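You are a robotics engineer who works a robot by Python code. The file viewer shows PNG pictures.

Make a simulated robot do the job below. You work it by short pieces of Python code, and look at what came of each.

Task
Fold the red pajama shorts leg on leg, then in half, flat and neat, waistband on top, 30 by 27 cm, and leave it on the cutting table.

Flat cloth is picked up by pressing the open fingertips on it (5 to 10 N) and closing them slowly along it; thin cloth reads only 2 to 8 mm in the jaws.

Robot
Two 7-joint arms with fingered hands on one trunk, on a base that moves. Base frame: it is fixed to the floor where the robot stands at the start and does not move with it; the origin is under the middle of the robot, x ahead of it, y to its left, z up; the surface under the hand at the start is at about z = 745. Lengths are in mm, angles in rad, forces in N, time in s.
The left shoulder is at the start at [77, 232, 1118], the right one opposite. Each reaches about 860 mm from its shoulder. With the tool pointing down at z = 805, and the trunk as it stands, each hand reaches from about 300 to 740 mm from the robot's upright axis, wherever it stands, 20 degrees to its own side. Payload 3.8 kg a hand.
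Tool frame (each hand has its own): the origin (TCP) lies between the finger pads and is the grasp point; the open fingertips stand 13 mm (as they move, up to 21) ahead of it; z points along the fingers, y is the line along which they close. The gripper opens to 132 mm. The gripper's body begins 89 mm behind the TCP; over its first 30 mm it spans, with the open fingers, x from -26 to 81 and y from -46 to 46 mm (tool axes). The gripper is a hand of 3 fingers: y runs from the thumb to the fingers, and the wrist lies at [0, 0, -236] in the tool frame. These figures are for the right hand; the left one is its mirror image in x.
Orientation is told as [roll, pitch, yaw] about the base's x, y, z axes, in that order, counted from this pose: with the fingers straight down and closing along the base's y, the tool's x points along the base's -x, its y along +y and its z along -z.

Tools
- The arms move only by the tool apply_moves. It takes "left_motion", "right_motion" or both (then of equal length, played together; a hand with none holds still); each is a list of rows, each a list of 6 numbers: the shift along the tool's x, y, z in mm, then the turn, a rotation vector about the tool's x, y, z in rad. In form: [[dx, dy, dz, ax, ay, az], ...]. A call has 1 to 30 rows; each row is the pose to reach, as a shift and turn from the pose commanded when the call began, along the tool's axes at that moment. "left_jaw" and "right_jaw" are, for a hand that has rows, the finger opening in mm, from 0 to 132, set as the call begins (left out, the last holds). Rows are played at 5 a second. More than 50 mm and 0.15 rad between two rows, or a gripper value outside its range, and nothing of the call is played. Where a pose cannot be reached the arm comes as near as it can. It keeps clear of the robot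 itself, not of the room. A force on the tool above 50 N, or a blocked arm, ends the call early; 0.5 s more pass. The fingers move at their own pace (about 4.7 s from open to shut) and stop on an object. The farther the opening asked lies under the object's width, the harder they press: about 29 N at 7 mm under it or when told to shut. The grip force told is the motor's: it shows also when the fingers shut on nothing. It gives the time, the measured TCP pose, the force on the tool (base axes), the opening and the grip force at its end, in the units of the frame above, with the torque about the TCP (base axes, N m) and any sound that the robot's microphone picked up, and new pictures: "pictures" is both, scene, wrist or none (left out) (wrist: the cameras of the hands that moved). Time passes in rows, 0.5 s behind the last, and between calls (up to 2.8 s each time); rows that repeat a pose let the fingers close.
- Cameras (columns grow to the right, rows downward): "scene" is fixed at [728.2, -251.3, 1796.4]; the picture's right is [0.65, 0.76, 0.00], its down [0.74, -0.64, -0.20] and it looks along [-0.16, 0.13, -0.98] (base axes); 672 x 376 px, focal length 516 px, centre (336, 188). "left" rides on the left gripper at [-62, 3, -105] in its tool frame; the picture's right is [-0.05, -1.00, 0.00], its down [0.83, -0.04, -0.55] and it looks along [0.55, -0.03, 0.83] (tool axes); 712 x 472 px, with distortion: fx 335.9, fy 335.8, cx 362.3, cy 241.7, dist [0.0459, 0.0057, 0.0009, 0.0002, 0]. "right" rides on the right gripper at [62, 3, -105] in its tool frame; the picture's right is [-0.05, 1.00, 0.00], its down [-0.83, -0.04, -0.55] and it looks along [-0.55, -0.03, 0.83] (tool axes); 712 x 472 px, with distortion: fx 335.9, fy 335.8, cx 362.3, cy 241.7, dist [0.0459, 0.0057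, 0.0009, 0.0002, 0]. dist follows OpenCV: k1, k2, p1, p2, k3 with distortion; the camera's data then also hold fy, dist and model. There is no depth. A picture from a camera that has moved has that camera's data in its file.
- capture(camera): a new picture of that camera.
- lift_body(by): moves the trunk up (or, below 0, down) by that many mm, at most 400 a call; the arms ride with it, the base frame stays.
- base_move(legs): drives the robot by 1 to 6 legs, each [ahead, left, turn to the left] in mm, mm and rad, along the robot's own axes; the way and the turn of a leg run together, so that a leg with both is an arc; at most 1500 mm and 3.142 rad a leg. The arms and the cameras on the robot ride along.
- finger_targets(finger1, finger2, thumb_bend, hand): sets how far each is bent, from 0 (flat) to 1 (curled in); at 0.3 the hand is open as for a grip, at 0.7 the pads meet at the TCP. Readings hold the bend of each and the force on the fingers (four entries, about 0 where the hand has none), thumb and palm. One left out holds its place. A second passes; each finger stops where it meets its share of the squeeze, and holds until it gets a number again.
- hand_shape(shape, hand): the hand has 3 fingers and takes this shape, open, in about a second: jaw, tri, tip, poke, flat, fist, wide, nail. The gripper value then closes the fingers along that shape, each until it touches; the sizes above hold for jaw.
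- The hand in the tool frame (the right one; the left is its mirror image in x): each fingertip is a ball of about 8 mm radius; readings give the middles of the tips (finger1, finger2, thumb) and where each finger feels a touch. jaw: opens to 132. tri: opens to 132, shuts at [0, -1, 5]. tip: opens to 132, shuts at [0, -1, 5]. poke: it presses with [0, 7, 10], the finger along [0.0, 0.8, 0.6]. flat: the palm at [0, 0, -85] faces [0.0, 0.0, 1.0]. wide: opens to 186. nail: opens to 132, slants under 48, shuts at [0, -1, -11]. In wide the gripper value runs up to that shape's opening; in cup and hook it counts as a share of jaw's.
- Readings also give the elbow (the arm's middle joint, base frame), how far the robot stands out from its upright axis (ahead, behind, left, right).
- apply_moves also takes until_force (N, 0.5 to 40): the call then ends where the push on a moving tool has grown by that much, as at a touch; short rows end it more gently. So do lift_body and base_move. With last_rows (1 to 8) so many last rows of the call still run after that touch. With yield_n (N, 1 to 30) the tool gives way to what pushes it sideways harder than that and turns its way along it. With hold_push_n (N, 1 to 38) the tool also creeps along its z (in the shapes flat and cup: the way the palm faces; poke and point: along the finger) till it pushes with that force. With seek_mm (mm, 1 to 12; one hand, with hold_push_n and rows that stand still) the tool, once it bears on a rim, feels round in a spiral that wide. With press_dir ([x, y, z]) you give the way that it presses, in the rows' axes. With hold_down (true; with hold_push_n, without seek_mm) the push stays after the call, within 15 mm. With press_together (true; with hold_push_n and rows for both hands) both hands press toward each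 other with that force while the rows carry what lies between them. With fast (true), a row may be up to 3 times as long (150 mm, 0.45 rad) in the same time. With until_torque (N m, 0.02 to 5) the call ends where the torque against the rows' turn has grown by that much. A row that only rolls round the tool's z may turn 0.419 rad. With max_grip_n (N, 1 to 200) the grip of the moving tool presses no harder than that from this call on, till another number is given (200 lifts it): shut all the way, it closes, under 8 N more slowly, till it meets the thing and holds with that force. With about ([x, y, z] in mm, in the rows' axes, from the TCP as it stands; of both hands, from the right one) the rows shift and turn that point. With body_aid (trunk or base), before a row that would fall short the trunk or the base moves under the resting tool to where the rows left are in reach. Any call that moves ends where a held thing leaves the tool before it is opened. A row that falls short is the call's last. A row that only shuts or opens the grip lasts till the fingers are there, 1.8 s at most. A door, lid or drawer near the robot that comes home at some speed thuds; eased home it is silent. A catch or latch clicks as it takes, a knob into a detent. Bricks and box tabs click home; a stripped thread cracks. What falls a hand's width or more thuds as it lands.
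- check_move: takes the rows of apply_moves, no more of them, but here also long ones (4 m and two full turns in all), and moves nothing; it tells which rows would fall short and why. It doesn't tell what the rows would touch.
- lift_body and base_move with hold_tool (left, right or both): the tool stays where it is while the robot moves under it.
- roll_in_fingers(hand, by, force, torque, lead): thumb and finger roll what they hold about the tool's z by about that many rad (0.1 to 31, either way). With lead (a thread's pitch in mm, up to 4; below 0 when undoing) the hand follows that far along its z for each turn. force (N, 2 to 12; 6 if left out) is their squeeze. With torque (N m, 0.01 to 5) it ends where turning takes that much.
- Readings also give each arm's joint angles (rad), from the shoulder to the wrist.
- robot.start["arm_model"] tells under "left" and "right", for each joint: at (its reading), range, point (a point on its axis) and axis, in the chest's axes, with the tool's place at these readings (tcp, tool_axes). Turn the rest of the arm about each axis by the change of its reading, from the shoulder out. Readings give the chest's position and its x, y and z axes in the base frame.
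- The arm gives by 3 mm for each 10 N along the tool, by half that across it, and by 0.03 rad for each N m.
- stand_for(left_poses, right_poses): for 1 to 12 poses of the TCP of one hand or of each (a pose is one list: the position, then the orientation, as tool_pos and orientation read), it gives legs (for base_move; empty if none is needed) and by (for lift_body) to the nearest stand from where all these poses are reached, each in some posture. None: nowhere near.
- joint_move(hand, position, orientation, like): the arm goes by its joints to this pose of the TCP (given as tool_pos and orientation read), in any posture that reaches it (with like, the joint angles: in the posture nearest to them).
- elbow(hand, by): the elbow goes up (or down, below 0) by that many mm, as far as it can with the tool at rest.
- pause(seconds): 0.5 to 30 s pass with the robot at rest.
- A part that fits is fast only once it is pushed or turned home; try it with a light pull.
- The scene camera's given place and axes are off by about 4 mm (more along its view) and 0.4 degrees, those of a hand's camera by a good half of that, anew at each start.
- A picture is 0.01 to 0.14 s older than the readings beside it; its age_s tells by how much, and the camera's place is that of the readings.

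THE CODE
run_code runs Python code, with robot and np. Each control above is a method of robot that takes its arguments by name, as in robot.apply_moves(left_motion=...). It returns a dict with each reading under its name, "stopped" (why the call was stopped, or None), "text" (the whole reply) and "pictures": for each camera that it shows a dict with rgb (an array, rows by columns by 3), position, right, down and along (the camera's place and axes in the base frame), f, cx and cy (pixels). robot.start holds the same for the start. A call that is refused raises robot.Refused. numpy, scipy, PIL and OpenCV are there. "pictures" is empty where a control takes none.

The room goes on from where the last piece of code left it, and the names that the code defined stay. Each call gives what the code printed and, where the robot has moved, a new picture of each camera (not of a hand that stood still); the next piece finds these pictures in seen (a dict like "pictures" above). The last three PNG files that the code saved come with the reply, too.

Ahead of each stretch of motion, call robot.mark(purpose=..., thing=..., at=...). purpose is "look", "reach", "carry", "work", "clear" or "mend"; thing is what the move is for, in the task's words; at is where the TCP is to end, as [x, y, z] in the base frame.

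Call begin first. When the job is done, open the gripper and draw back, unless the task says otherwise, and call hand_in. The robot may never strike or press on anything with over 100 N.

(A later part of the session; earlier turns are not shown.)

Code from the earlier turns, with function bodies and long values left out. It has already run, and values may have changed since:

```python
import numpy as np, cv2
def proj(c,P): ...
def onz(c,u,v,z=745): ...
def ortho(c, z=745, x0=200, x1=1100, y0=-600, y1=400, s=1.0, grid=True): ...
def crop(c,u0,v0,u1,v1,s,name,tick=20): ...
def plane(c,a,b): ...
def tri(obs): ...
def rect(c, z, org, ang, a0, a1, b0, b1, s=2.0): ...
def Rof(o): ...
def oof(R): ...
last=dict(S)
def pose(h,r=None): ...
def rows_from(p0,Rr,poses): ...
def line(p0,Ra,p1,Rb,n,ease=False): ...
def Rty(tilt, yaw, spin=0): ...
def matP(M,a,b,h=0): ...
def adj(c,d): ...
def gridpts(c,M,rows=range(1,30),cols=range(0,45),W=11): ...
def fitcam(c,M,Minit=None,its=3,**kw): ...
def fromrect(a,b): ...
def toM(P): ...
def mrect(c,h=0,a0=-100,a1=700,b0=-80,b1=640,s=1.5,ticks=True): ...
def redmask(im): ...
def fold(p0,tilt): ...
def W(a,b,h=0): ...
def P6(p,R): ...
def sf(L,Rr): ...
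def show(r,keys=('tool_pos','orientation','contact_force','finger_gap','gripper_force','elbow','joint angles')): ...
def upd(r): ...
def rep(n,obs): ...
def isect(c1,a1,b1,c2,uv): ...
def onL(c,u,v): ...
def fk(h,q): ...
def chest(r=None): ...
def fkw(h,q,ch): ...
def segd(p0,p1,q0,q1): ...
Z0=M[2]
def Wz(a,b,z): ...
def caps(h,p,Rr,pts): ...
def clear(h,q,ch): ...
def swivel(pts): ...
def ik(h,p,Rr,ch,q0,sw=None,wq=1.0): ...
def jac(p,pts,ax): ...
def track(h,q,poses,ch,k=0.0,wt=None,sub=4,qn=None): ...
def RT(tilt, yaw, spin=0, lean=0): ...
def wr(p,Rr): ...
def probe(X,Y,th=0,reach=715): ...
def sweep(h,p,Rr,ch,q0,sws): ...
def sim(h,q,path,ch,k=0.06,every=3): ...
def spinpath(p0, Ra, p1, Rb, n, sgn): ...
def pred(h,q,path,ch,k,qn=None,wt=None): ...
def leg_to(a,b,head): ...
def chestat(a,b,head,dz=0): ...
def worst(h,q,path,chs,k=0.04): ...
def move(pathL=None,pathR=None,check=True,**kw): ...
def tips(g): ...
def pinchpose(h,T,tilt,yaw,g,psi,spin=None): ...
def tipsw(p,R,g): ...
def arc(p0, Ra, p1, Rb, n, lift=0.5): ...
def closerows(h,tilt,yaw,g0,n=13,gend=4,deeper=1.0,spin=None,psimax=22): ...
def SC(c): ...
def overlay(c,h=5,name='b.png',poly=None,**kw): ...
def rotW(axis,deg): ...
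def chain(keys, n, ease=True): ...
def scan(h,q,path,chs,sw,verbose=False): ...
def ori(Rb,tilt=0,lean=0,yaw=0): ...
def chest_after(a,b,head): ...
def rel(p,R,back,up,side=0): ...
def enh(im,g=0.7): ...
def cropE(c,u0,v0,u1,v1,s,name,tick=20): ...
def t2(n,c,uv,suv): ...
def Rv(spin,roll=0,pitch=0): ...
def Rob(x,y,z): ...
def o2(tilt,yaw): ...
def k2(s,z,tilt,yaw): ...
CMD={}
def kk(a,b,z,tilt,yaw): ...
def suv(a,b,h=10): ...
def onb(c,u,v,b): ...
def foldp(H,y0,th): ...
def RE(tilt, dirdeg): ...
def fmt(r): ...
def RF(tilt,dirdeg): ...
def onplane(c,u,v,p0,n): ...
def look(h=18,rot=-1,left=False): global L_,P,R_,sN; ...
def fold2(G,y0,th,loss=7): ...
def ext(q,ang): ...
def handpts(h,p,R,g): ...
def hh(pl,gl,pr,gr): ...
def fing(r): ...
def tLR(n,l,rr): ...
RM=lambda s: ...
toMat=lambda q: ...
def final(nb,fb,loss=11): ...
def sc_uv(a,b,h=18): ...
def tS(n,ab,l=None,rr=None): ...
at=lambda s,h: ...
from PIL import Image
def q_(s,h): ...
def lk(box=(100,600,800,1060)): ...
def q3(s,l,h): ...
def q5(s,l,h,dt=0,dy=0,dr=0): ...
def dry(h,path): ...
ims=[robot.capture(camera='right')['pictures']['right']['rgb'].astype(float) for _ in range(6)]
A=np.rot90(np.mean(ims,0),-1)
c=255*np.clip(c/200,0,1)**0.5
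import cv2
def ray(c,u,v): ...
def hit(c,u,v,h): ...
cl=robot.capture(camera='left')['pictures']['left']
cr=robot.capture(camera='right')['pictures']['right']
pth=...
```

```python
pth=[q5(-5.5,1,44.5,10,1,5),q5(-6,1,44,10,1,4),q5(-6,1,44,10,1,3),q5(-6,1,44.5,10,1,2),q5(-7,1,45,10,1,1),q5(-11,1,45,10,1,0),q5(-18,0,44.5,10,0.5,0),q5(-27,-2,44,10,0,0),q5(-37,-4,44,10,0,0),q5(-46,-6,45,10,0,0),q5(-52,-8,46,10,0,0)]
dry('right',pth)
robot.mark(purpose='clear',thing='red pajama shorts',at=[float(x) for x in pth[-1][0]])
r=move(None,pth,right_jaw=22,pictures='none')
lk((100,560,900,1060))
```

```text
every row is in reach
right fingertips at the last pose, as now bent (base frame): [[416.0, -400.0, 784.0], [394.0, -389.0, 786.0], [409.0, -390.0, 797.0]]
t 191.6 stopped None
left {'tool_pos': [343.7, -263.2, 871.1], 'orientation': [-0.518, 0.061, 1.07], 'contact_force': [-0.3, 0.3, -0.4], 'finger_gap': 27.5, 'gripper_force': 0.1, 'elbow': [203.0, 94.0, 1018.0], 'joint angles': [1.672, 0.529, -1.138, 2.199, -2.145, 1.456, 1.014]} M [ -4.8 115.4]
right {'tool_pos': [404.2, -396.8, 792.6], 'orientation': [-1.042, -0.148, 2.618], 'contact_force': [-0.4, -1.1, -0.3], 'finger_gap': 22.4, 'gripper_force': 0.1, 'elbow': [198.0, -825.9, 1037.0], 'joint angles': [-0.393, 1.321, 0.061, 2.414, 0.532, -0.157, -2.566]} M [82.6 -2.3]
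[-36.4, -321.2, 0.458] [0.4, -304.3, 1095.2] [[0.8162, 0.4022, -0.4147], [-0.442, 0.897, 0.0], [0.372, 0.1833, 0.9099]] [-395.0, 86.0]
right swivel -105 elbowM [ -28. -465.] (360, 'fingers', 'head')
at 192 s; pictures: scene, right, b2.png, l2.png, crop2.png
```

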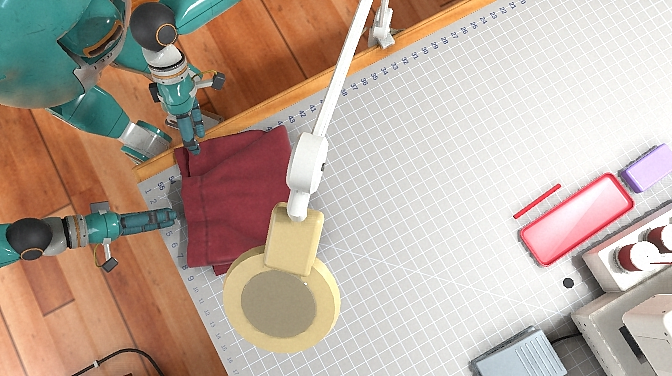

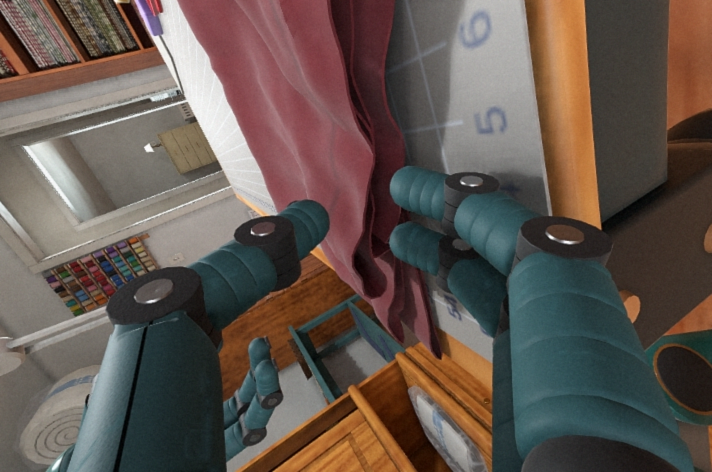

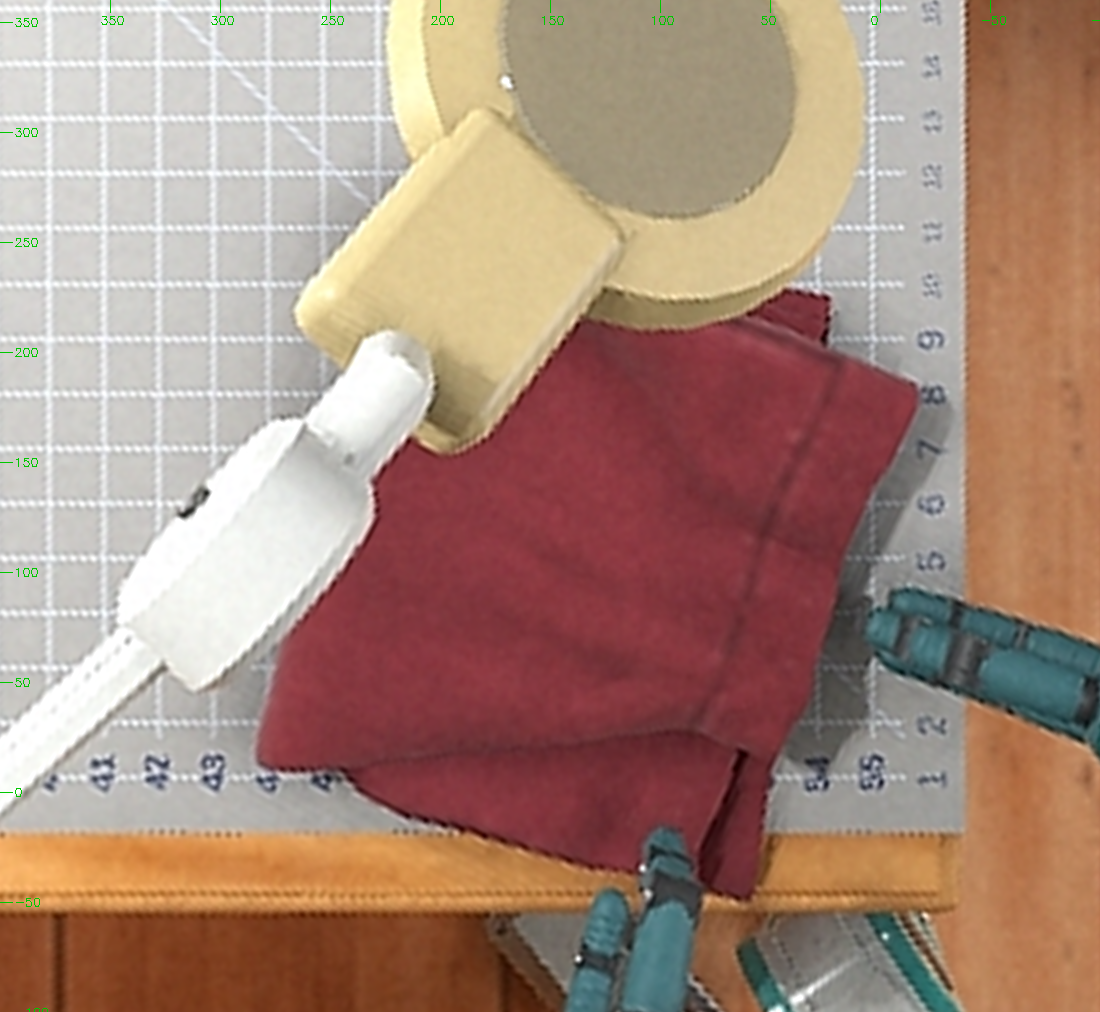

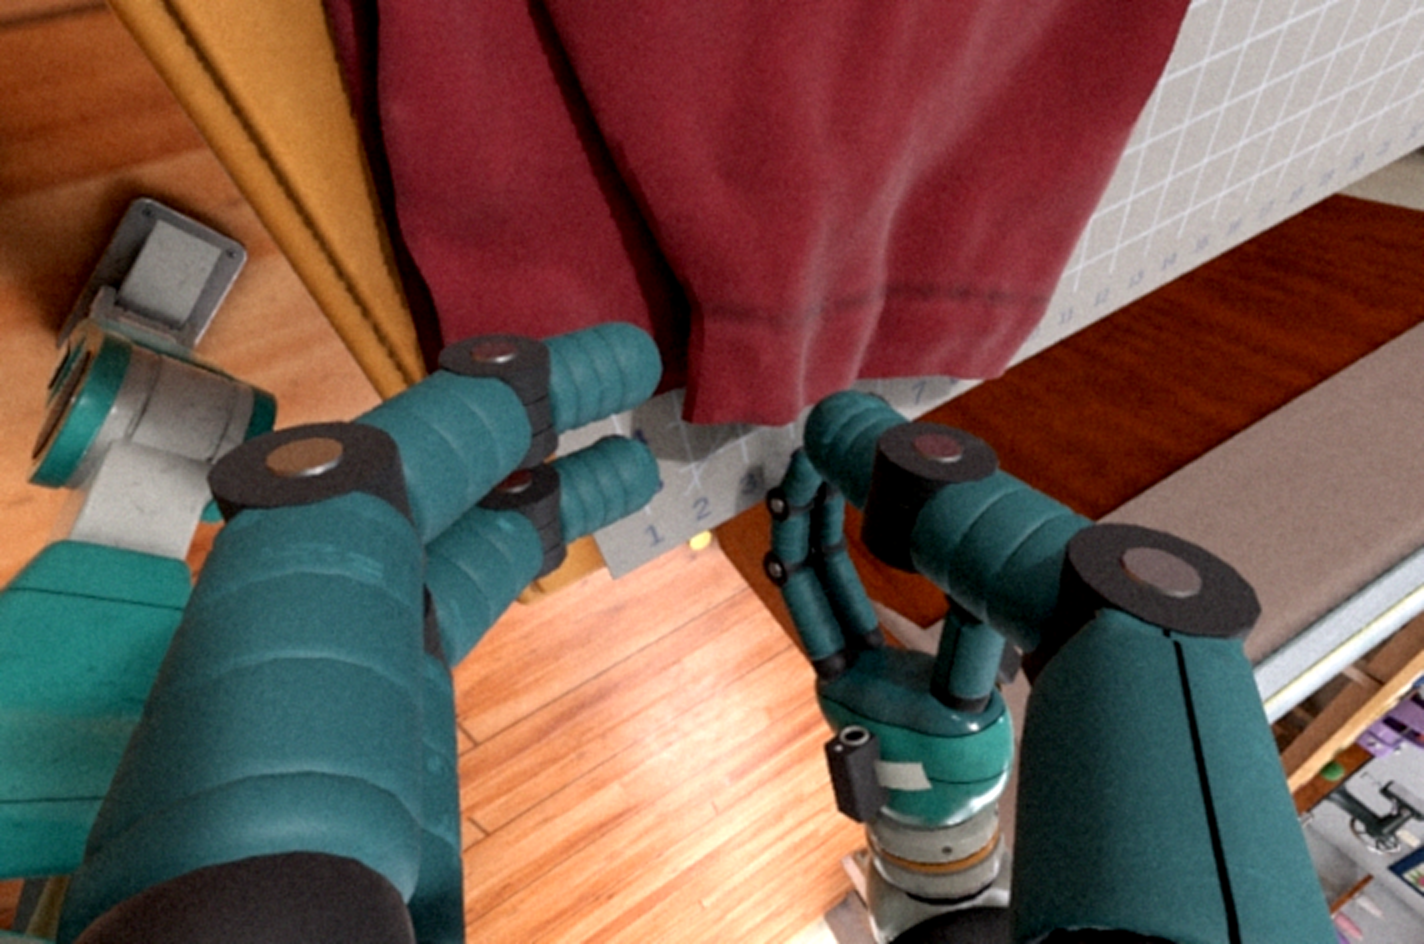

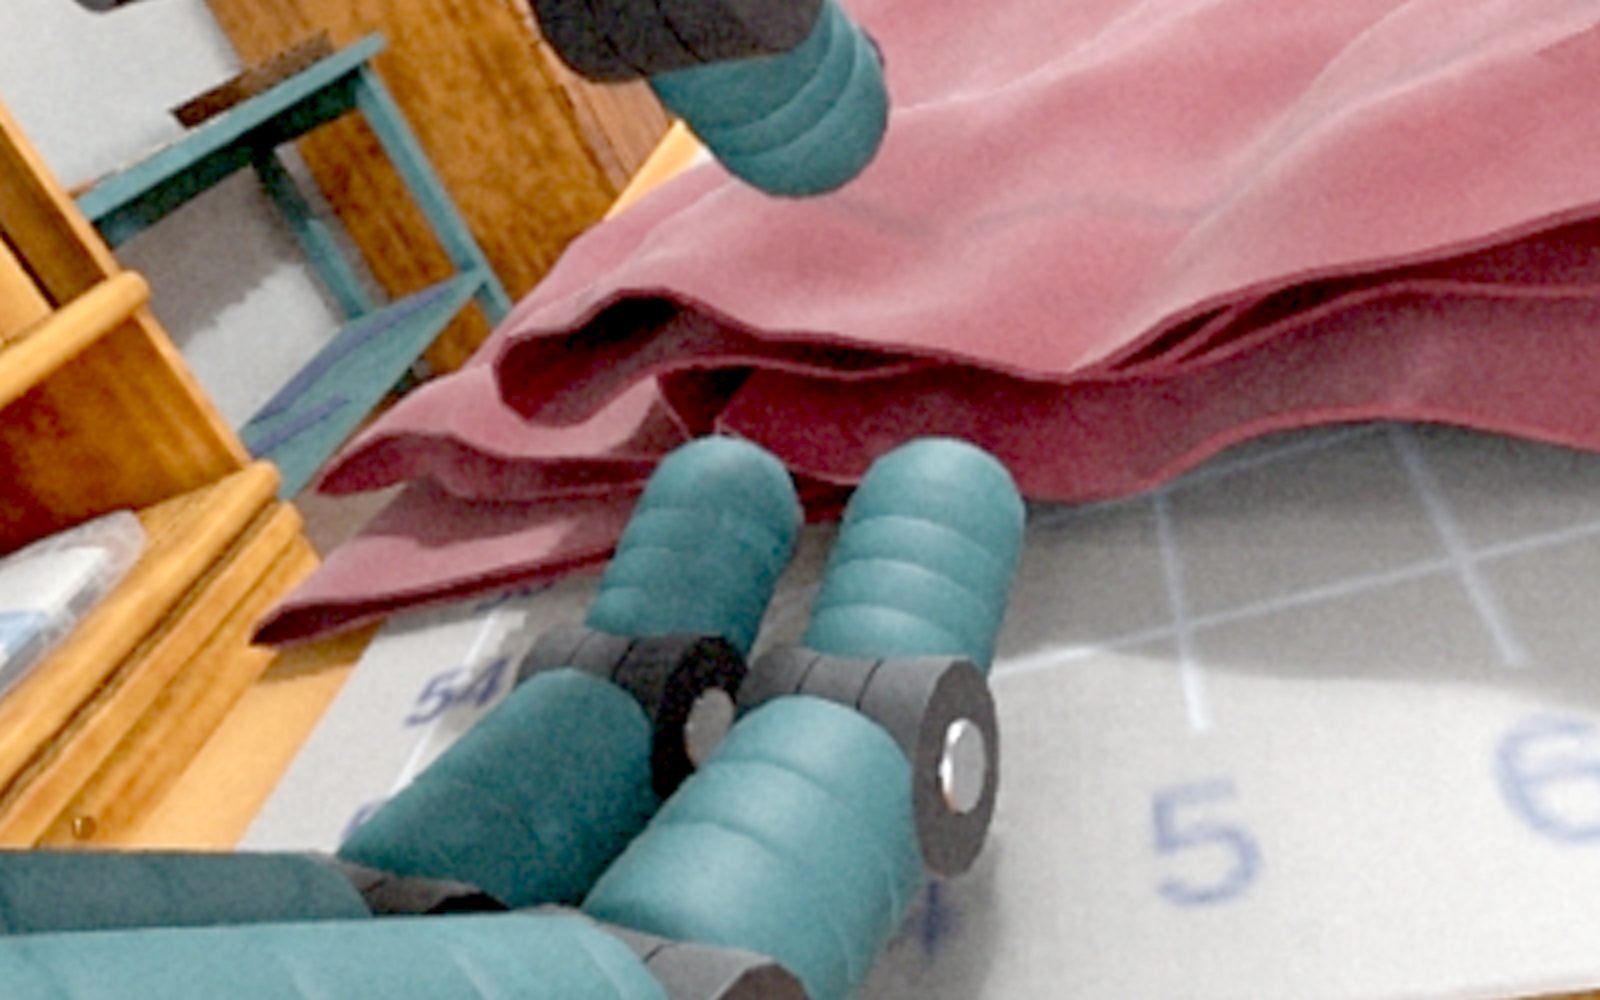

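```python
pL,RL_=CMD['left']; pR,RR_=CMD['right']
n=12
eR=W(125,-135,125); eL=W(-75,200,190)
ReL=RT(4,-104,180,40)
def bez(a,b,c,n):
    out=[]
    for i in range(1,n+1):
        t=i/n; t=t*t*(3-2*t)
        out.append((1-t)**2*a+2*t*(1-t)*b+t*t*c)
    return out
oR=[(p,RR_) for p in bez(pR,W(90,-55,85),eR,n)]
oL=line(pL,RL_,eL,ReL,n)
dry('right',oR); dry('left',oL)
for h,pp in (('left',oL),('right',oR)):
    try:
        print(h, fmt(scan(h,np.array(last[h+'_joint angles']),pp,[chest()]*n, -105 if h=='right' else 60)))
    except Exception as e: print('scan',e)
print(np.round(RL_[:,2],2),np.round(ReL[:,2],2))
```

```text
every row is in reach
right fingertips at the last pose, as now bent (base frame): [[423.0, -545.0, 851.0], [402.0, -534.0, 855.0], [426.0, -526.0, 887.0]]
left hand would fall short: row 10, 11, 12 (row 10: joint 1, 7 at its end (1 is at the shoulder); short by 4.0 mm and 0.052 rad; another posture of the arm reaches the last pose; with body_aid the robot looks for a place from which the rows are in reach)
left fingertips at the last pose, as now bent (base frame): [[296.0, -186.0, 925.0], [316.0, -174.0, 930.0], [282.0, -145.0, 939.0]]
left ([2.94, 0.39, -2.2, 1.87, -0.69, 1.0, 2.97], (109, 'upper', 'post'), np.float64(84.4), 334)
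right ([-0.91, 1.08, 0.79, 2.26, -0.68, 0.55, -1.23], (336, 'fingers', 'head'), np.float64(0.5), 1000000000)
[ 0.42 -0.28 -0.86] [ 0.03  0.3  -0.95]
at 192 s; pictures: scene
```

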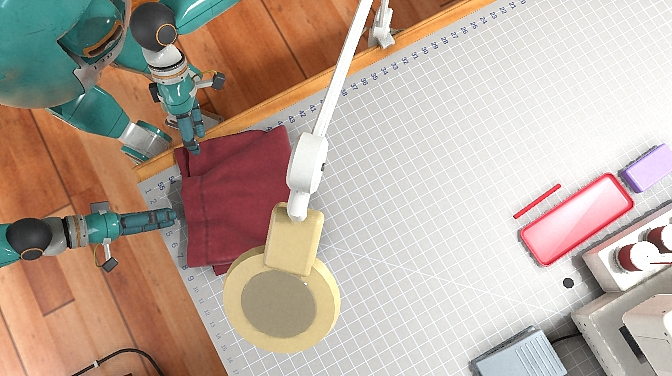

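```python
for e in [(-75,160,185),(-70,200,190),(-90,150,170),(-60,140,200),(-100,170,160)]:
    pp=line(pL,RL_,W(*e),RL_,n)
    print(e); dry('left',pp)
    print('   ',fmt(scan('left',np.array(last['left_joint angles']),pp,[chest()]*n,60)))
```

```text
(-75, 160, 185)
every row is in reach
left fingertips at the last pose, as now bent (base frame): [[277.0, -187.0, 917.0], [266.0, -208.0, 918.0], [306.0, -214.0, 940.0]]
    ([1.5, 0.58, -0.75, 2.46, -2.0, 1.8, 0.97], (142, 'upper', 'post'), np.float64(0.0), 1000000000)
(-70, 200, 190)
every row is in reach
left fingertips at the last pose, as now bent (base frame): [[291.0, -149.0, 922.0], [280.0, -170.0, 923.0], [319.0, -176.0, 945.0]]
    ([1.45, 0.69, -0.67, 2.44, -1.93, 1.74, 0.85], (142, 'upper', 'post'), np.float64(0.0), 1000000000)
(-90, 150, 170)
every row is in reach
left fingertips at the last pose, as now bent (base frame): [[260.0, -193.0, 902.0], [249.0, -214.0, 903.0], [289.0, -220.0, 925.0]]
    ([1.39, 0.45, -0.71, 2.48, -2.08, 1.94, 0.94], (143, 'upper', 'post'), np.float64(7.2), 1000000000)
(-60, 140, 200)
every row is in reach
left fingertips at the last pose, as now bent (base frame): [[288.0, -210.0, 931.0], [276.0, -231.0, 933.0], [316.0, -237.0, 955.0]]
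    ([1.57, 0.49, -0.76, 2.4, -1.99, 1.83, 1.01], (130, 'upper', 'post'), np.float64(0.0), 1000000000)
(-100, 170, 160)
left hand would fall short: row 12 (row 12: joint 4, 6 at its end (1 is at the shoulder); short by 9.0 mm and 0.0 rad; the last pose is in reach with the trunk moved by 50.0 mm; with body_aid the robot looks for a place from which the rows are in reach)
left fingertips at the last pose, as now bent (base frame): [[255.0, -171.0, 892.0], [244.0, -193.0, 893.0], [283.0, -199.0, 915.0]]
    ([1.29, 0.46, -0.63, 2.48, -2.09, 1.98, 0.82], (143, 'upper', 'post'), np.float64(15.0), 1000000000)
at 192 s; pictures: scene
```

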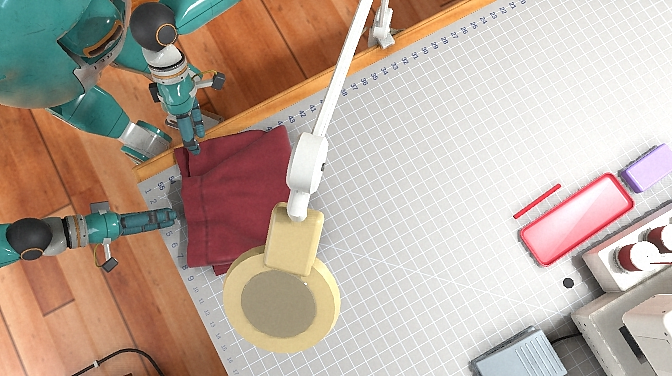

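```python
n=13
eL=W(-58,170,205); eR=W(125,-125,135)
oL=line(pL,RL_,eL,RL_,n)
oR=[(p,RR_) for p in bez(pR,W(88,-50,95),eR,n)]
robot.mark(purpose='clear',thing='red pajama shorts',at=[float(x) for x in eR])
r=move(oL,oR,left_jaw=95,right_jaw=95,pictures='none')
look(left=True)
```

```text
t 194.6 stopped None
left {'tool_pos': [304.4, -198.0, 952.1], 'orientation': [-0.518, 0.059, 1.068], 'contact_force': [-0.1, 0.2, -0.4], 'finger_gap': 91.4, 'gripper_force': 0.0, 'elbow': [169.2, 152.1, 1068.8], 'joint angles': [1.731, 0.766, -0.906, 2.393, -1.848, 1.531, 0.998]} M [-57.  170.8]
right {'tool_pos': [419.1, -527.0, 882.1], 'orientation': [-1.039, -0.146, 2.616], 'contact_force': [-0.6, -1.2, 0.0], 'finger_gap': 93.1, 'gripper_force': 0.0, 'elbow': [115.1, -834.1, 1166.0], 'joint angles': [-1.157, 1.237, 0.88, 2.281, -0.222, 0.429, -1.63]} M [ 124.8 -126.4]
[-36.4, -321.2, 0.458] [0.3, -304.3, 1095.2] [[0.8163, 0.4022, -0.4145], [-0.442, 0.897, -0.0001], [0.3718, 0.1833, 0.91]] [-395.0, 86.0]
left swivel 76 elbowM [-263.  484.] (153, 'upper', 'post')
right swivel -119 elbowM [-107. -491.] (324, 'fingers', 'head')
at 195 s; pictures: scene, right, left, b.png, right_c.png, left_c.png
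```

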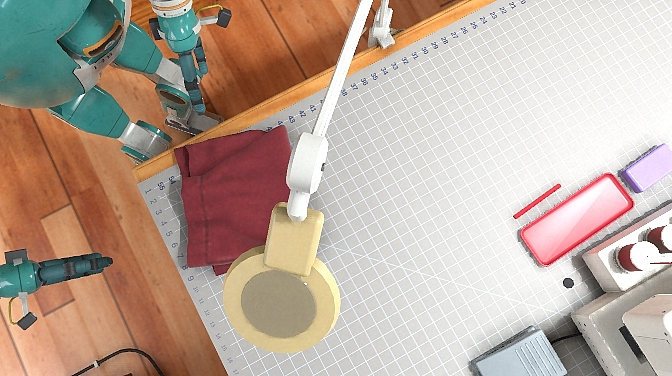

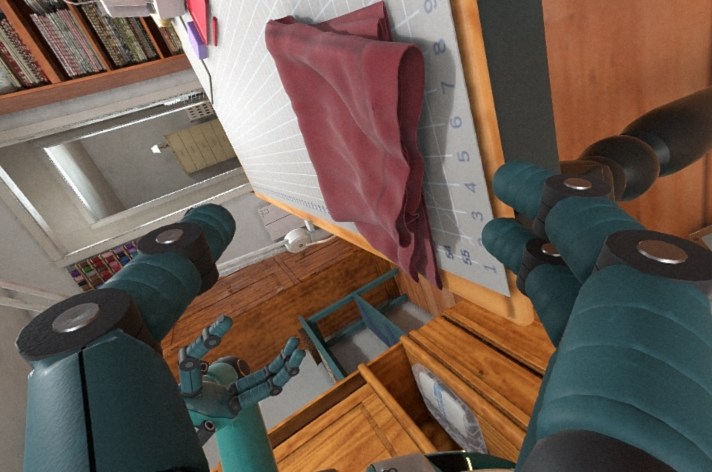

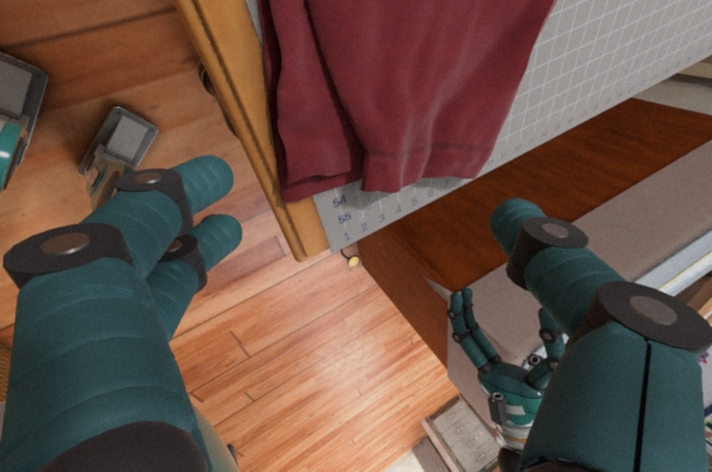

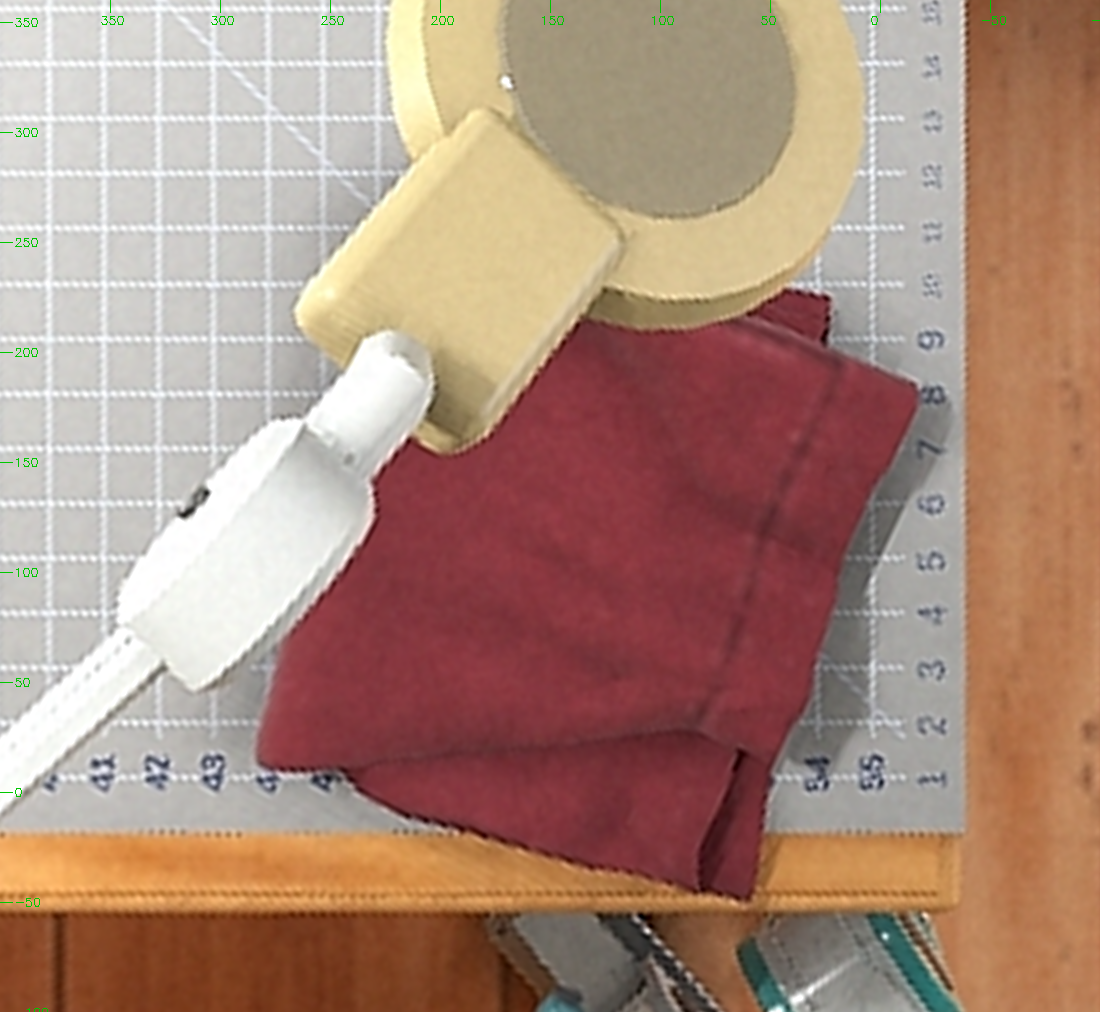

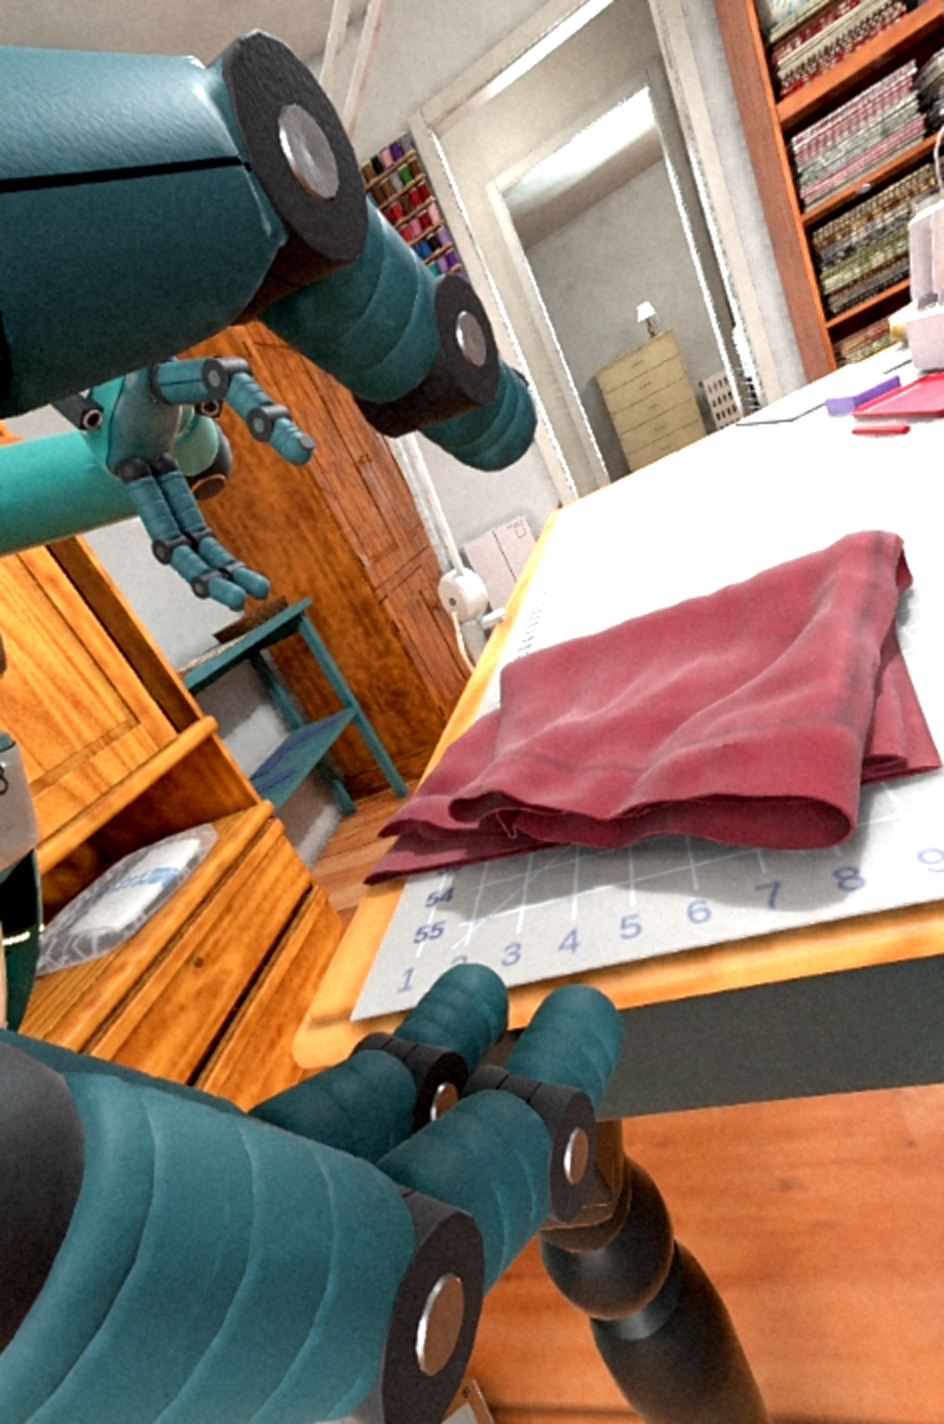

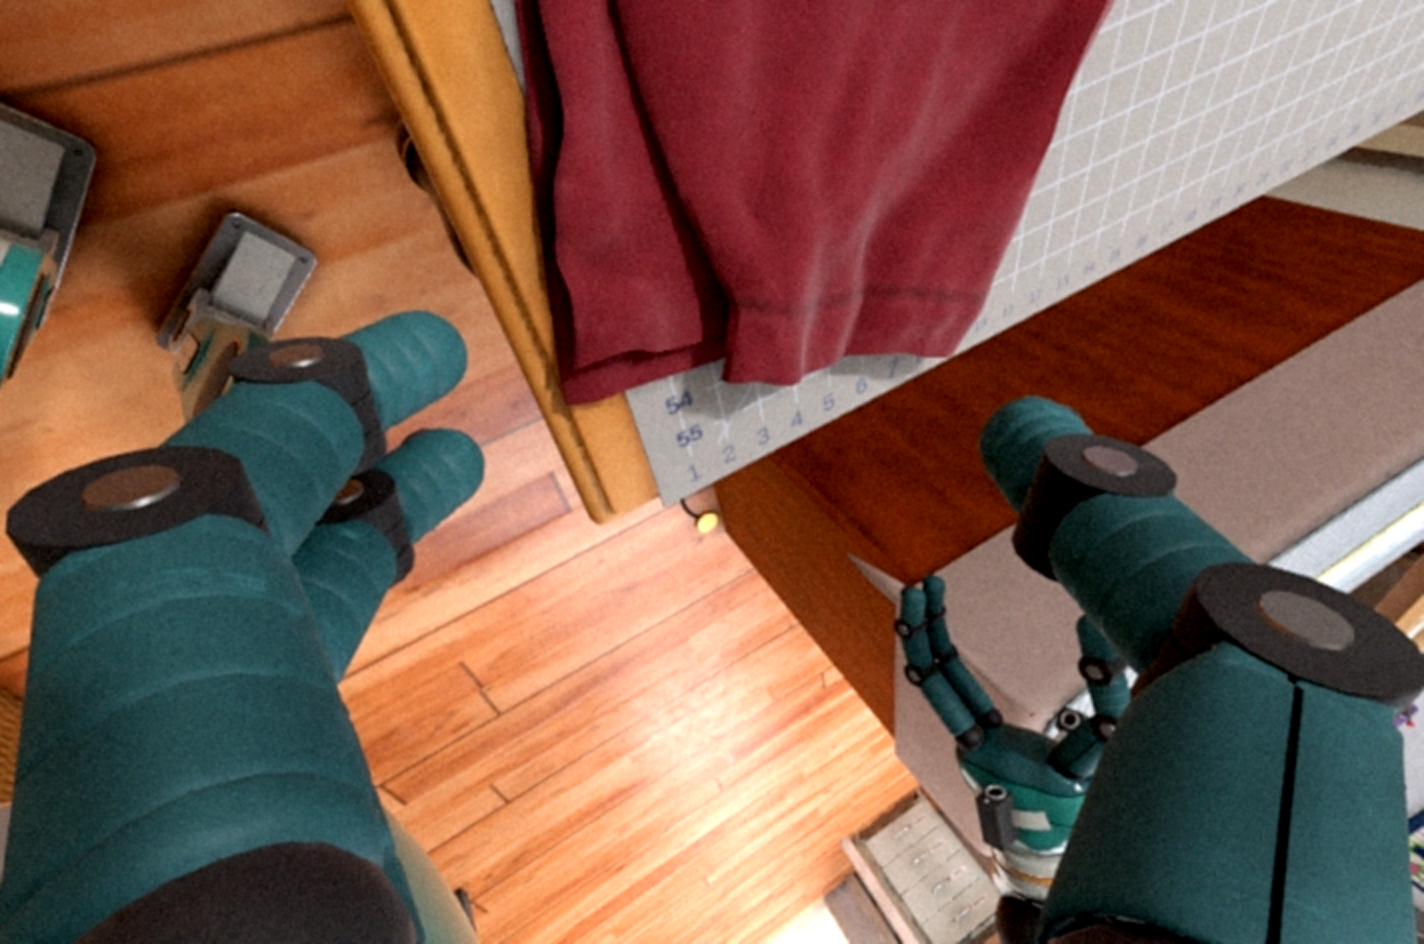

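```python
cs=robot.capture(camera='scene')['pictures']['scene']; cr=robot.capture(camera='right')['pictures']['right']
far=[hit(cr,u,v,h) for (u,v,h) in [(267,21,38),(292,17,18),(383,2,4)]]
print('far side by right camera',far)
# outline from the top view (pixel -> mat: a=(792-y)/2.2, b=(880-x)/2.2)
px=[(258,762),(280,660),(830,296),(785,290),(918,387),(770,755),(750,900),(700,888),(350,778)]
pts=[((792-y)/2.2,(880-x)/2.2) for x,y in px]+[tuple(f) for f in far]
(c_,wh,ang)=cv2.minAreaRect(np.array(pts,np.float32)); print('footprint mm',np.round(wh),round(ang,1))
s0=robot.start['pictures']['scene']['rgb']
Image.fromarray(np.vstack([s0,cs['rgb']])).resize((1008,1128),Image.LANCZOS).save('cmp.png')
```

```text
far side by right camera [array([278., 199.]), array([270., 173.]), array([225.,  21.])]
footprint mm [237. 282.] 71.9
at 195 s; pictures: cmp.png
```

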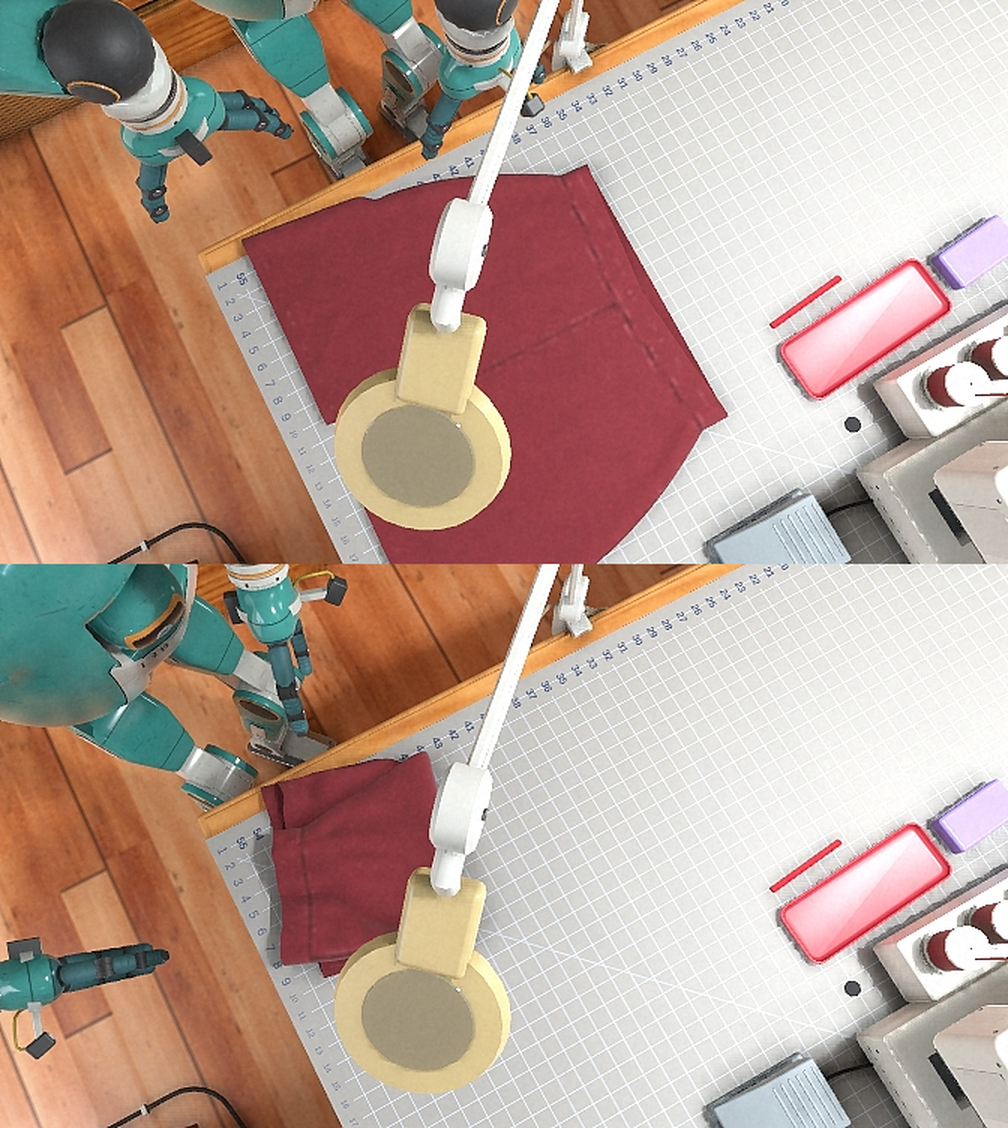

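```python
c0=robot.start['pictures']['scene']
P_={k:hit(c0,x/1.5-0.17,y/1.5-0.17,4).astype(float) for k,(x,y) in dict(bandN=(586,165),bandF=(727,416),hemO=(242,240),hemI=(325,423),flyTop=(620,305),flyLow=(492,370)).items()}
print(P_)
bd=P_['bandF']-P_['bandN']; print('band',np.linalg.norm(bd)); v=bd/np.linalg.norm(bd); u=np.array([v[1],-v[0]])
mid=(P_['bandN']+P_['bandF'])/2
for k,p in P_.items(): print(k,'across %.0f along %.0f'%((p-mid)@v,(p-mid)@u))
print('outseam',np.linalg.norm(P_['hemO']-P_['bandN']),'hem',np.linalg.norm(P_['hemO']-P_['hemI']))
for farp in [(278,199),(280,206),(282,213)]:
    q=[((792-y)/2.2,(880-x)/2.2) for x,y in px]+[farp]
    print(farp,np.round(cv2.minAreaRect(np.array(q,np.float32))[1]))
ims=[robot.capture(camera='scene')['pictures']['scene']['rgb'].astype(float) for _ in range(6)]
A=np.mean(ims,0)[110:300,160:350]
Image.fromarray(A.astype(np.uint8)).resize((1140,1140),Image.LANCZOS).save('crop1.png')
```

```text
{'bandN': array([ 81., 496.]), 'bandF': array([477., 487.]), 'hemO': array([-51.,  19.]), 'hemI': array([231.,  12.]), 'flyTop': array([279., 437.]), 'flyLow': array([274., 240.])}
band 396.10225952397695
bandN across -198 along 0
bandF across 198 along -0
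hemO across -319 along 480
hemI across -37 along 480
flyTop across 1 along 54
flyLow across 1 along 252
outseam 494.9272673838046 hem 282.0868660537034
(278, 199) [237. 282.]
(280, 206) [241. 278.]
(282, 213) [248. 277.]
at 195 s; pictures: crop1.png
```

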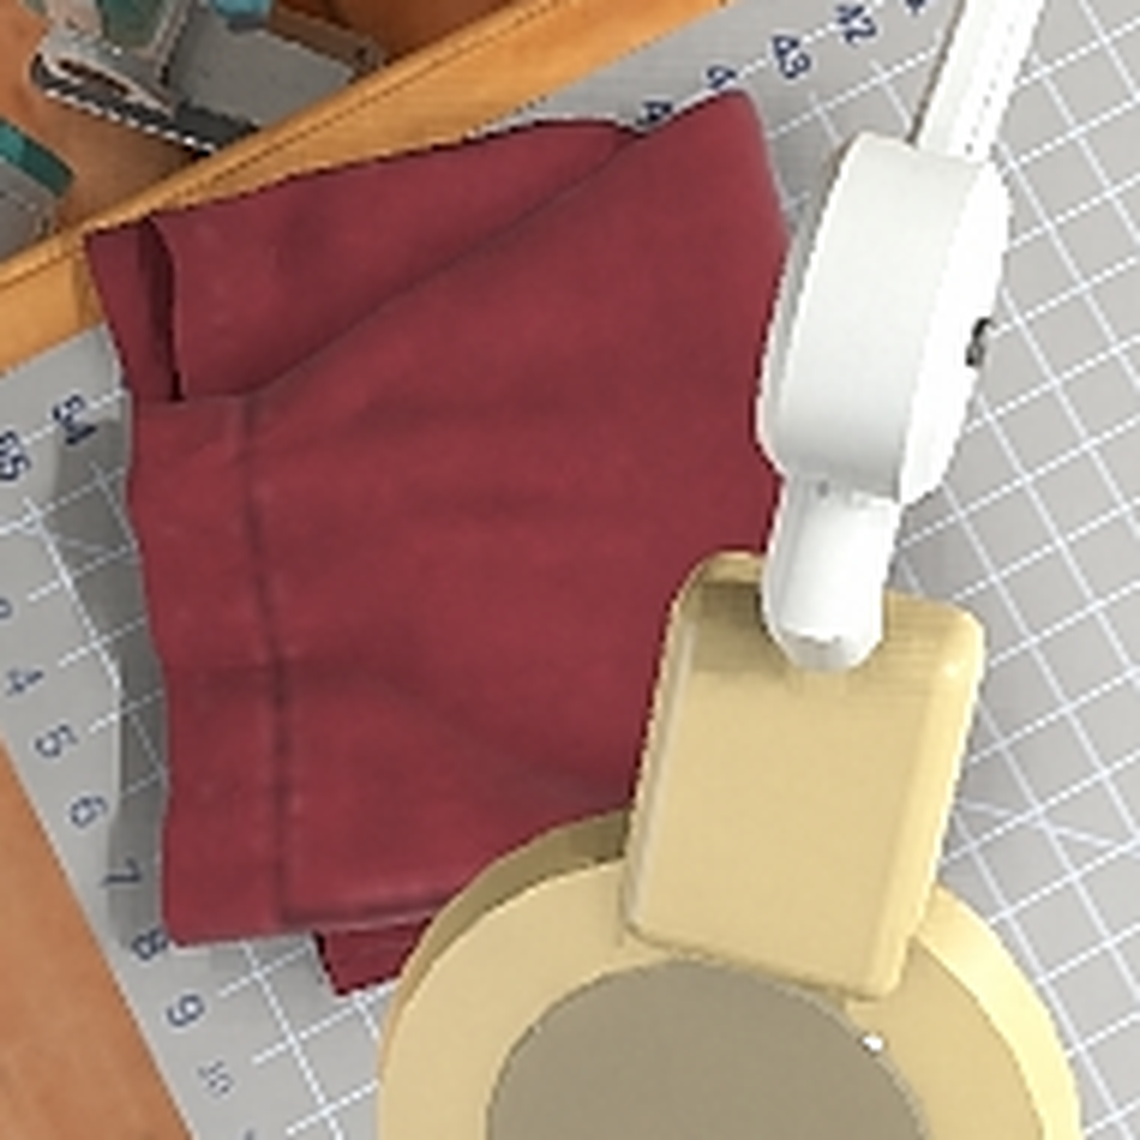

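Request:
hand_in()

```text
Handed in.
```

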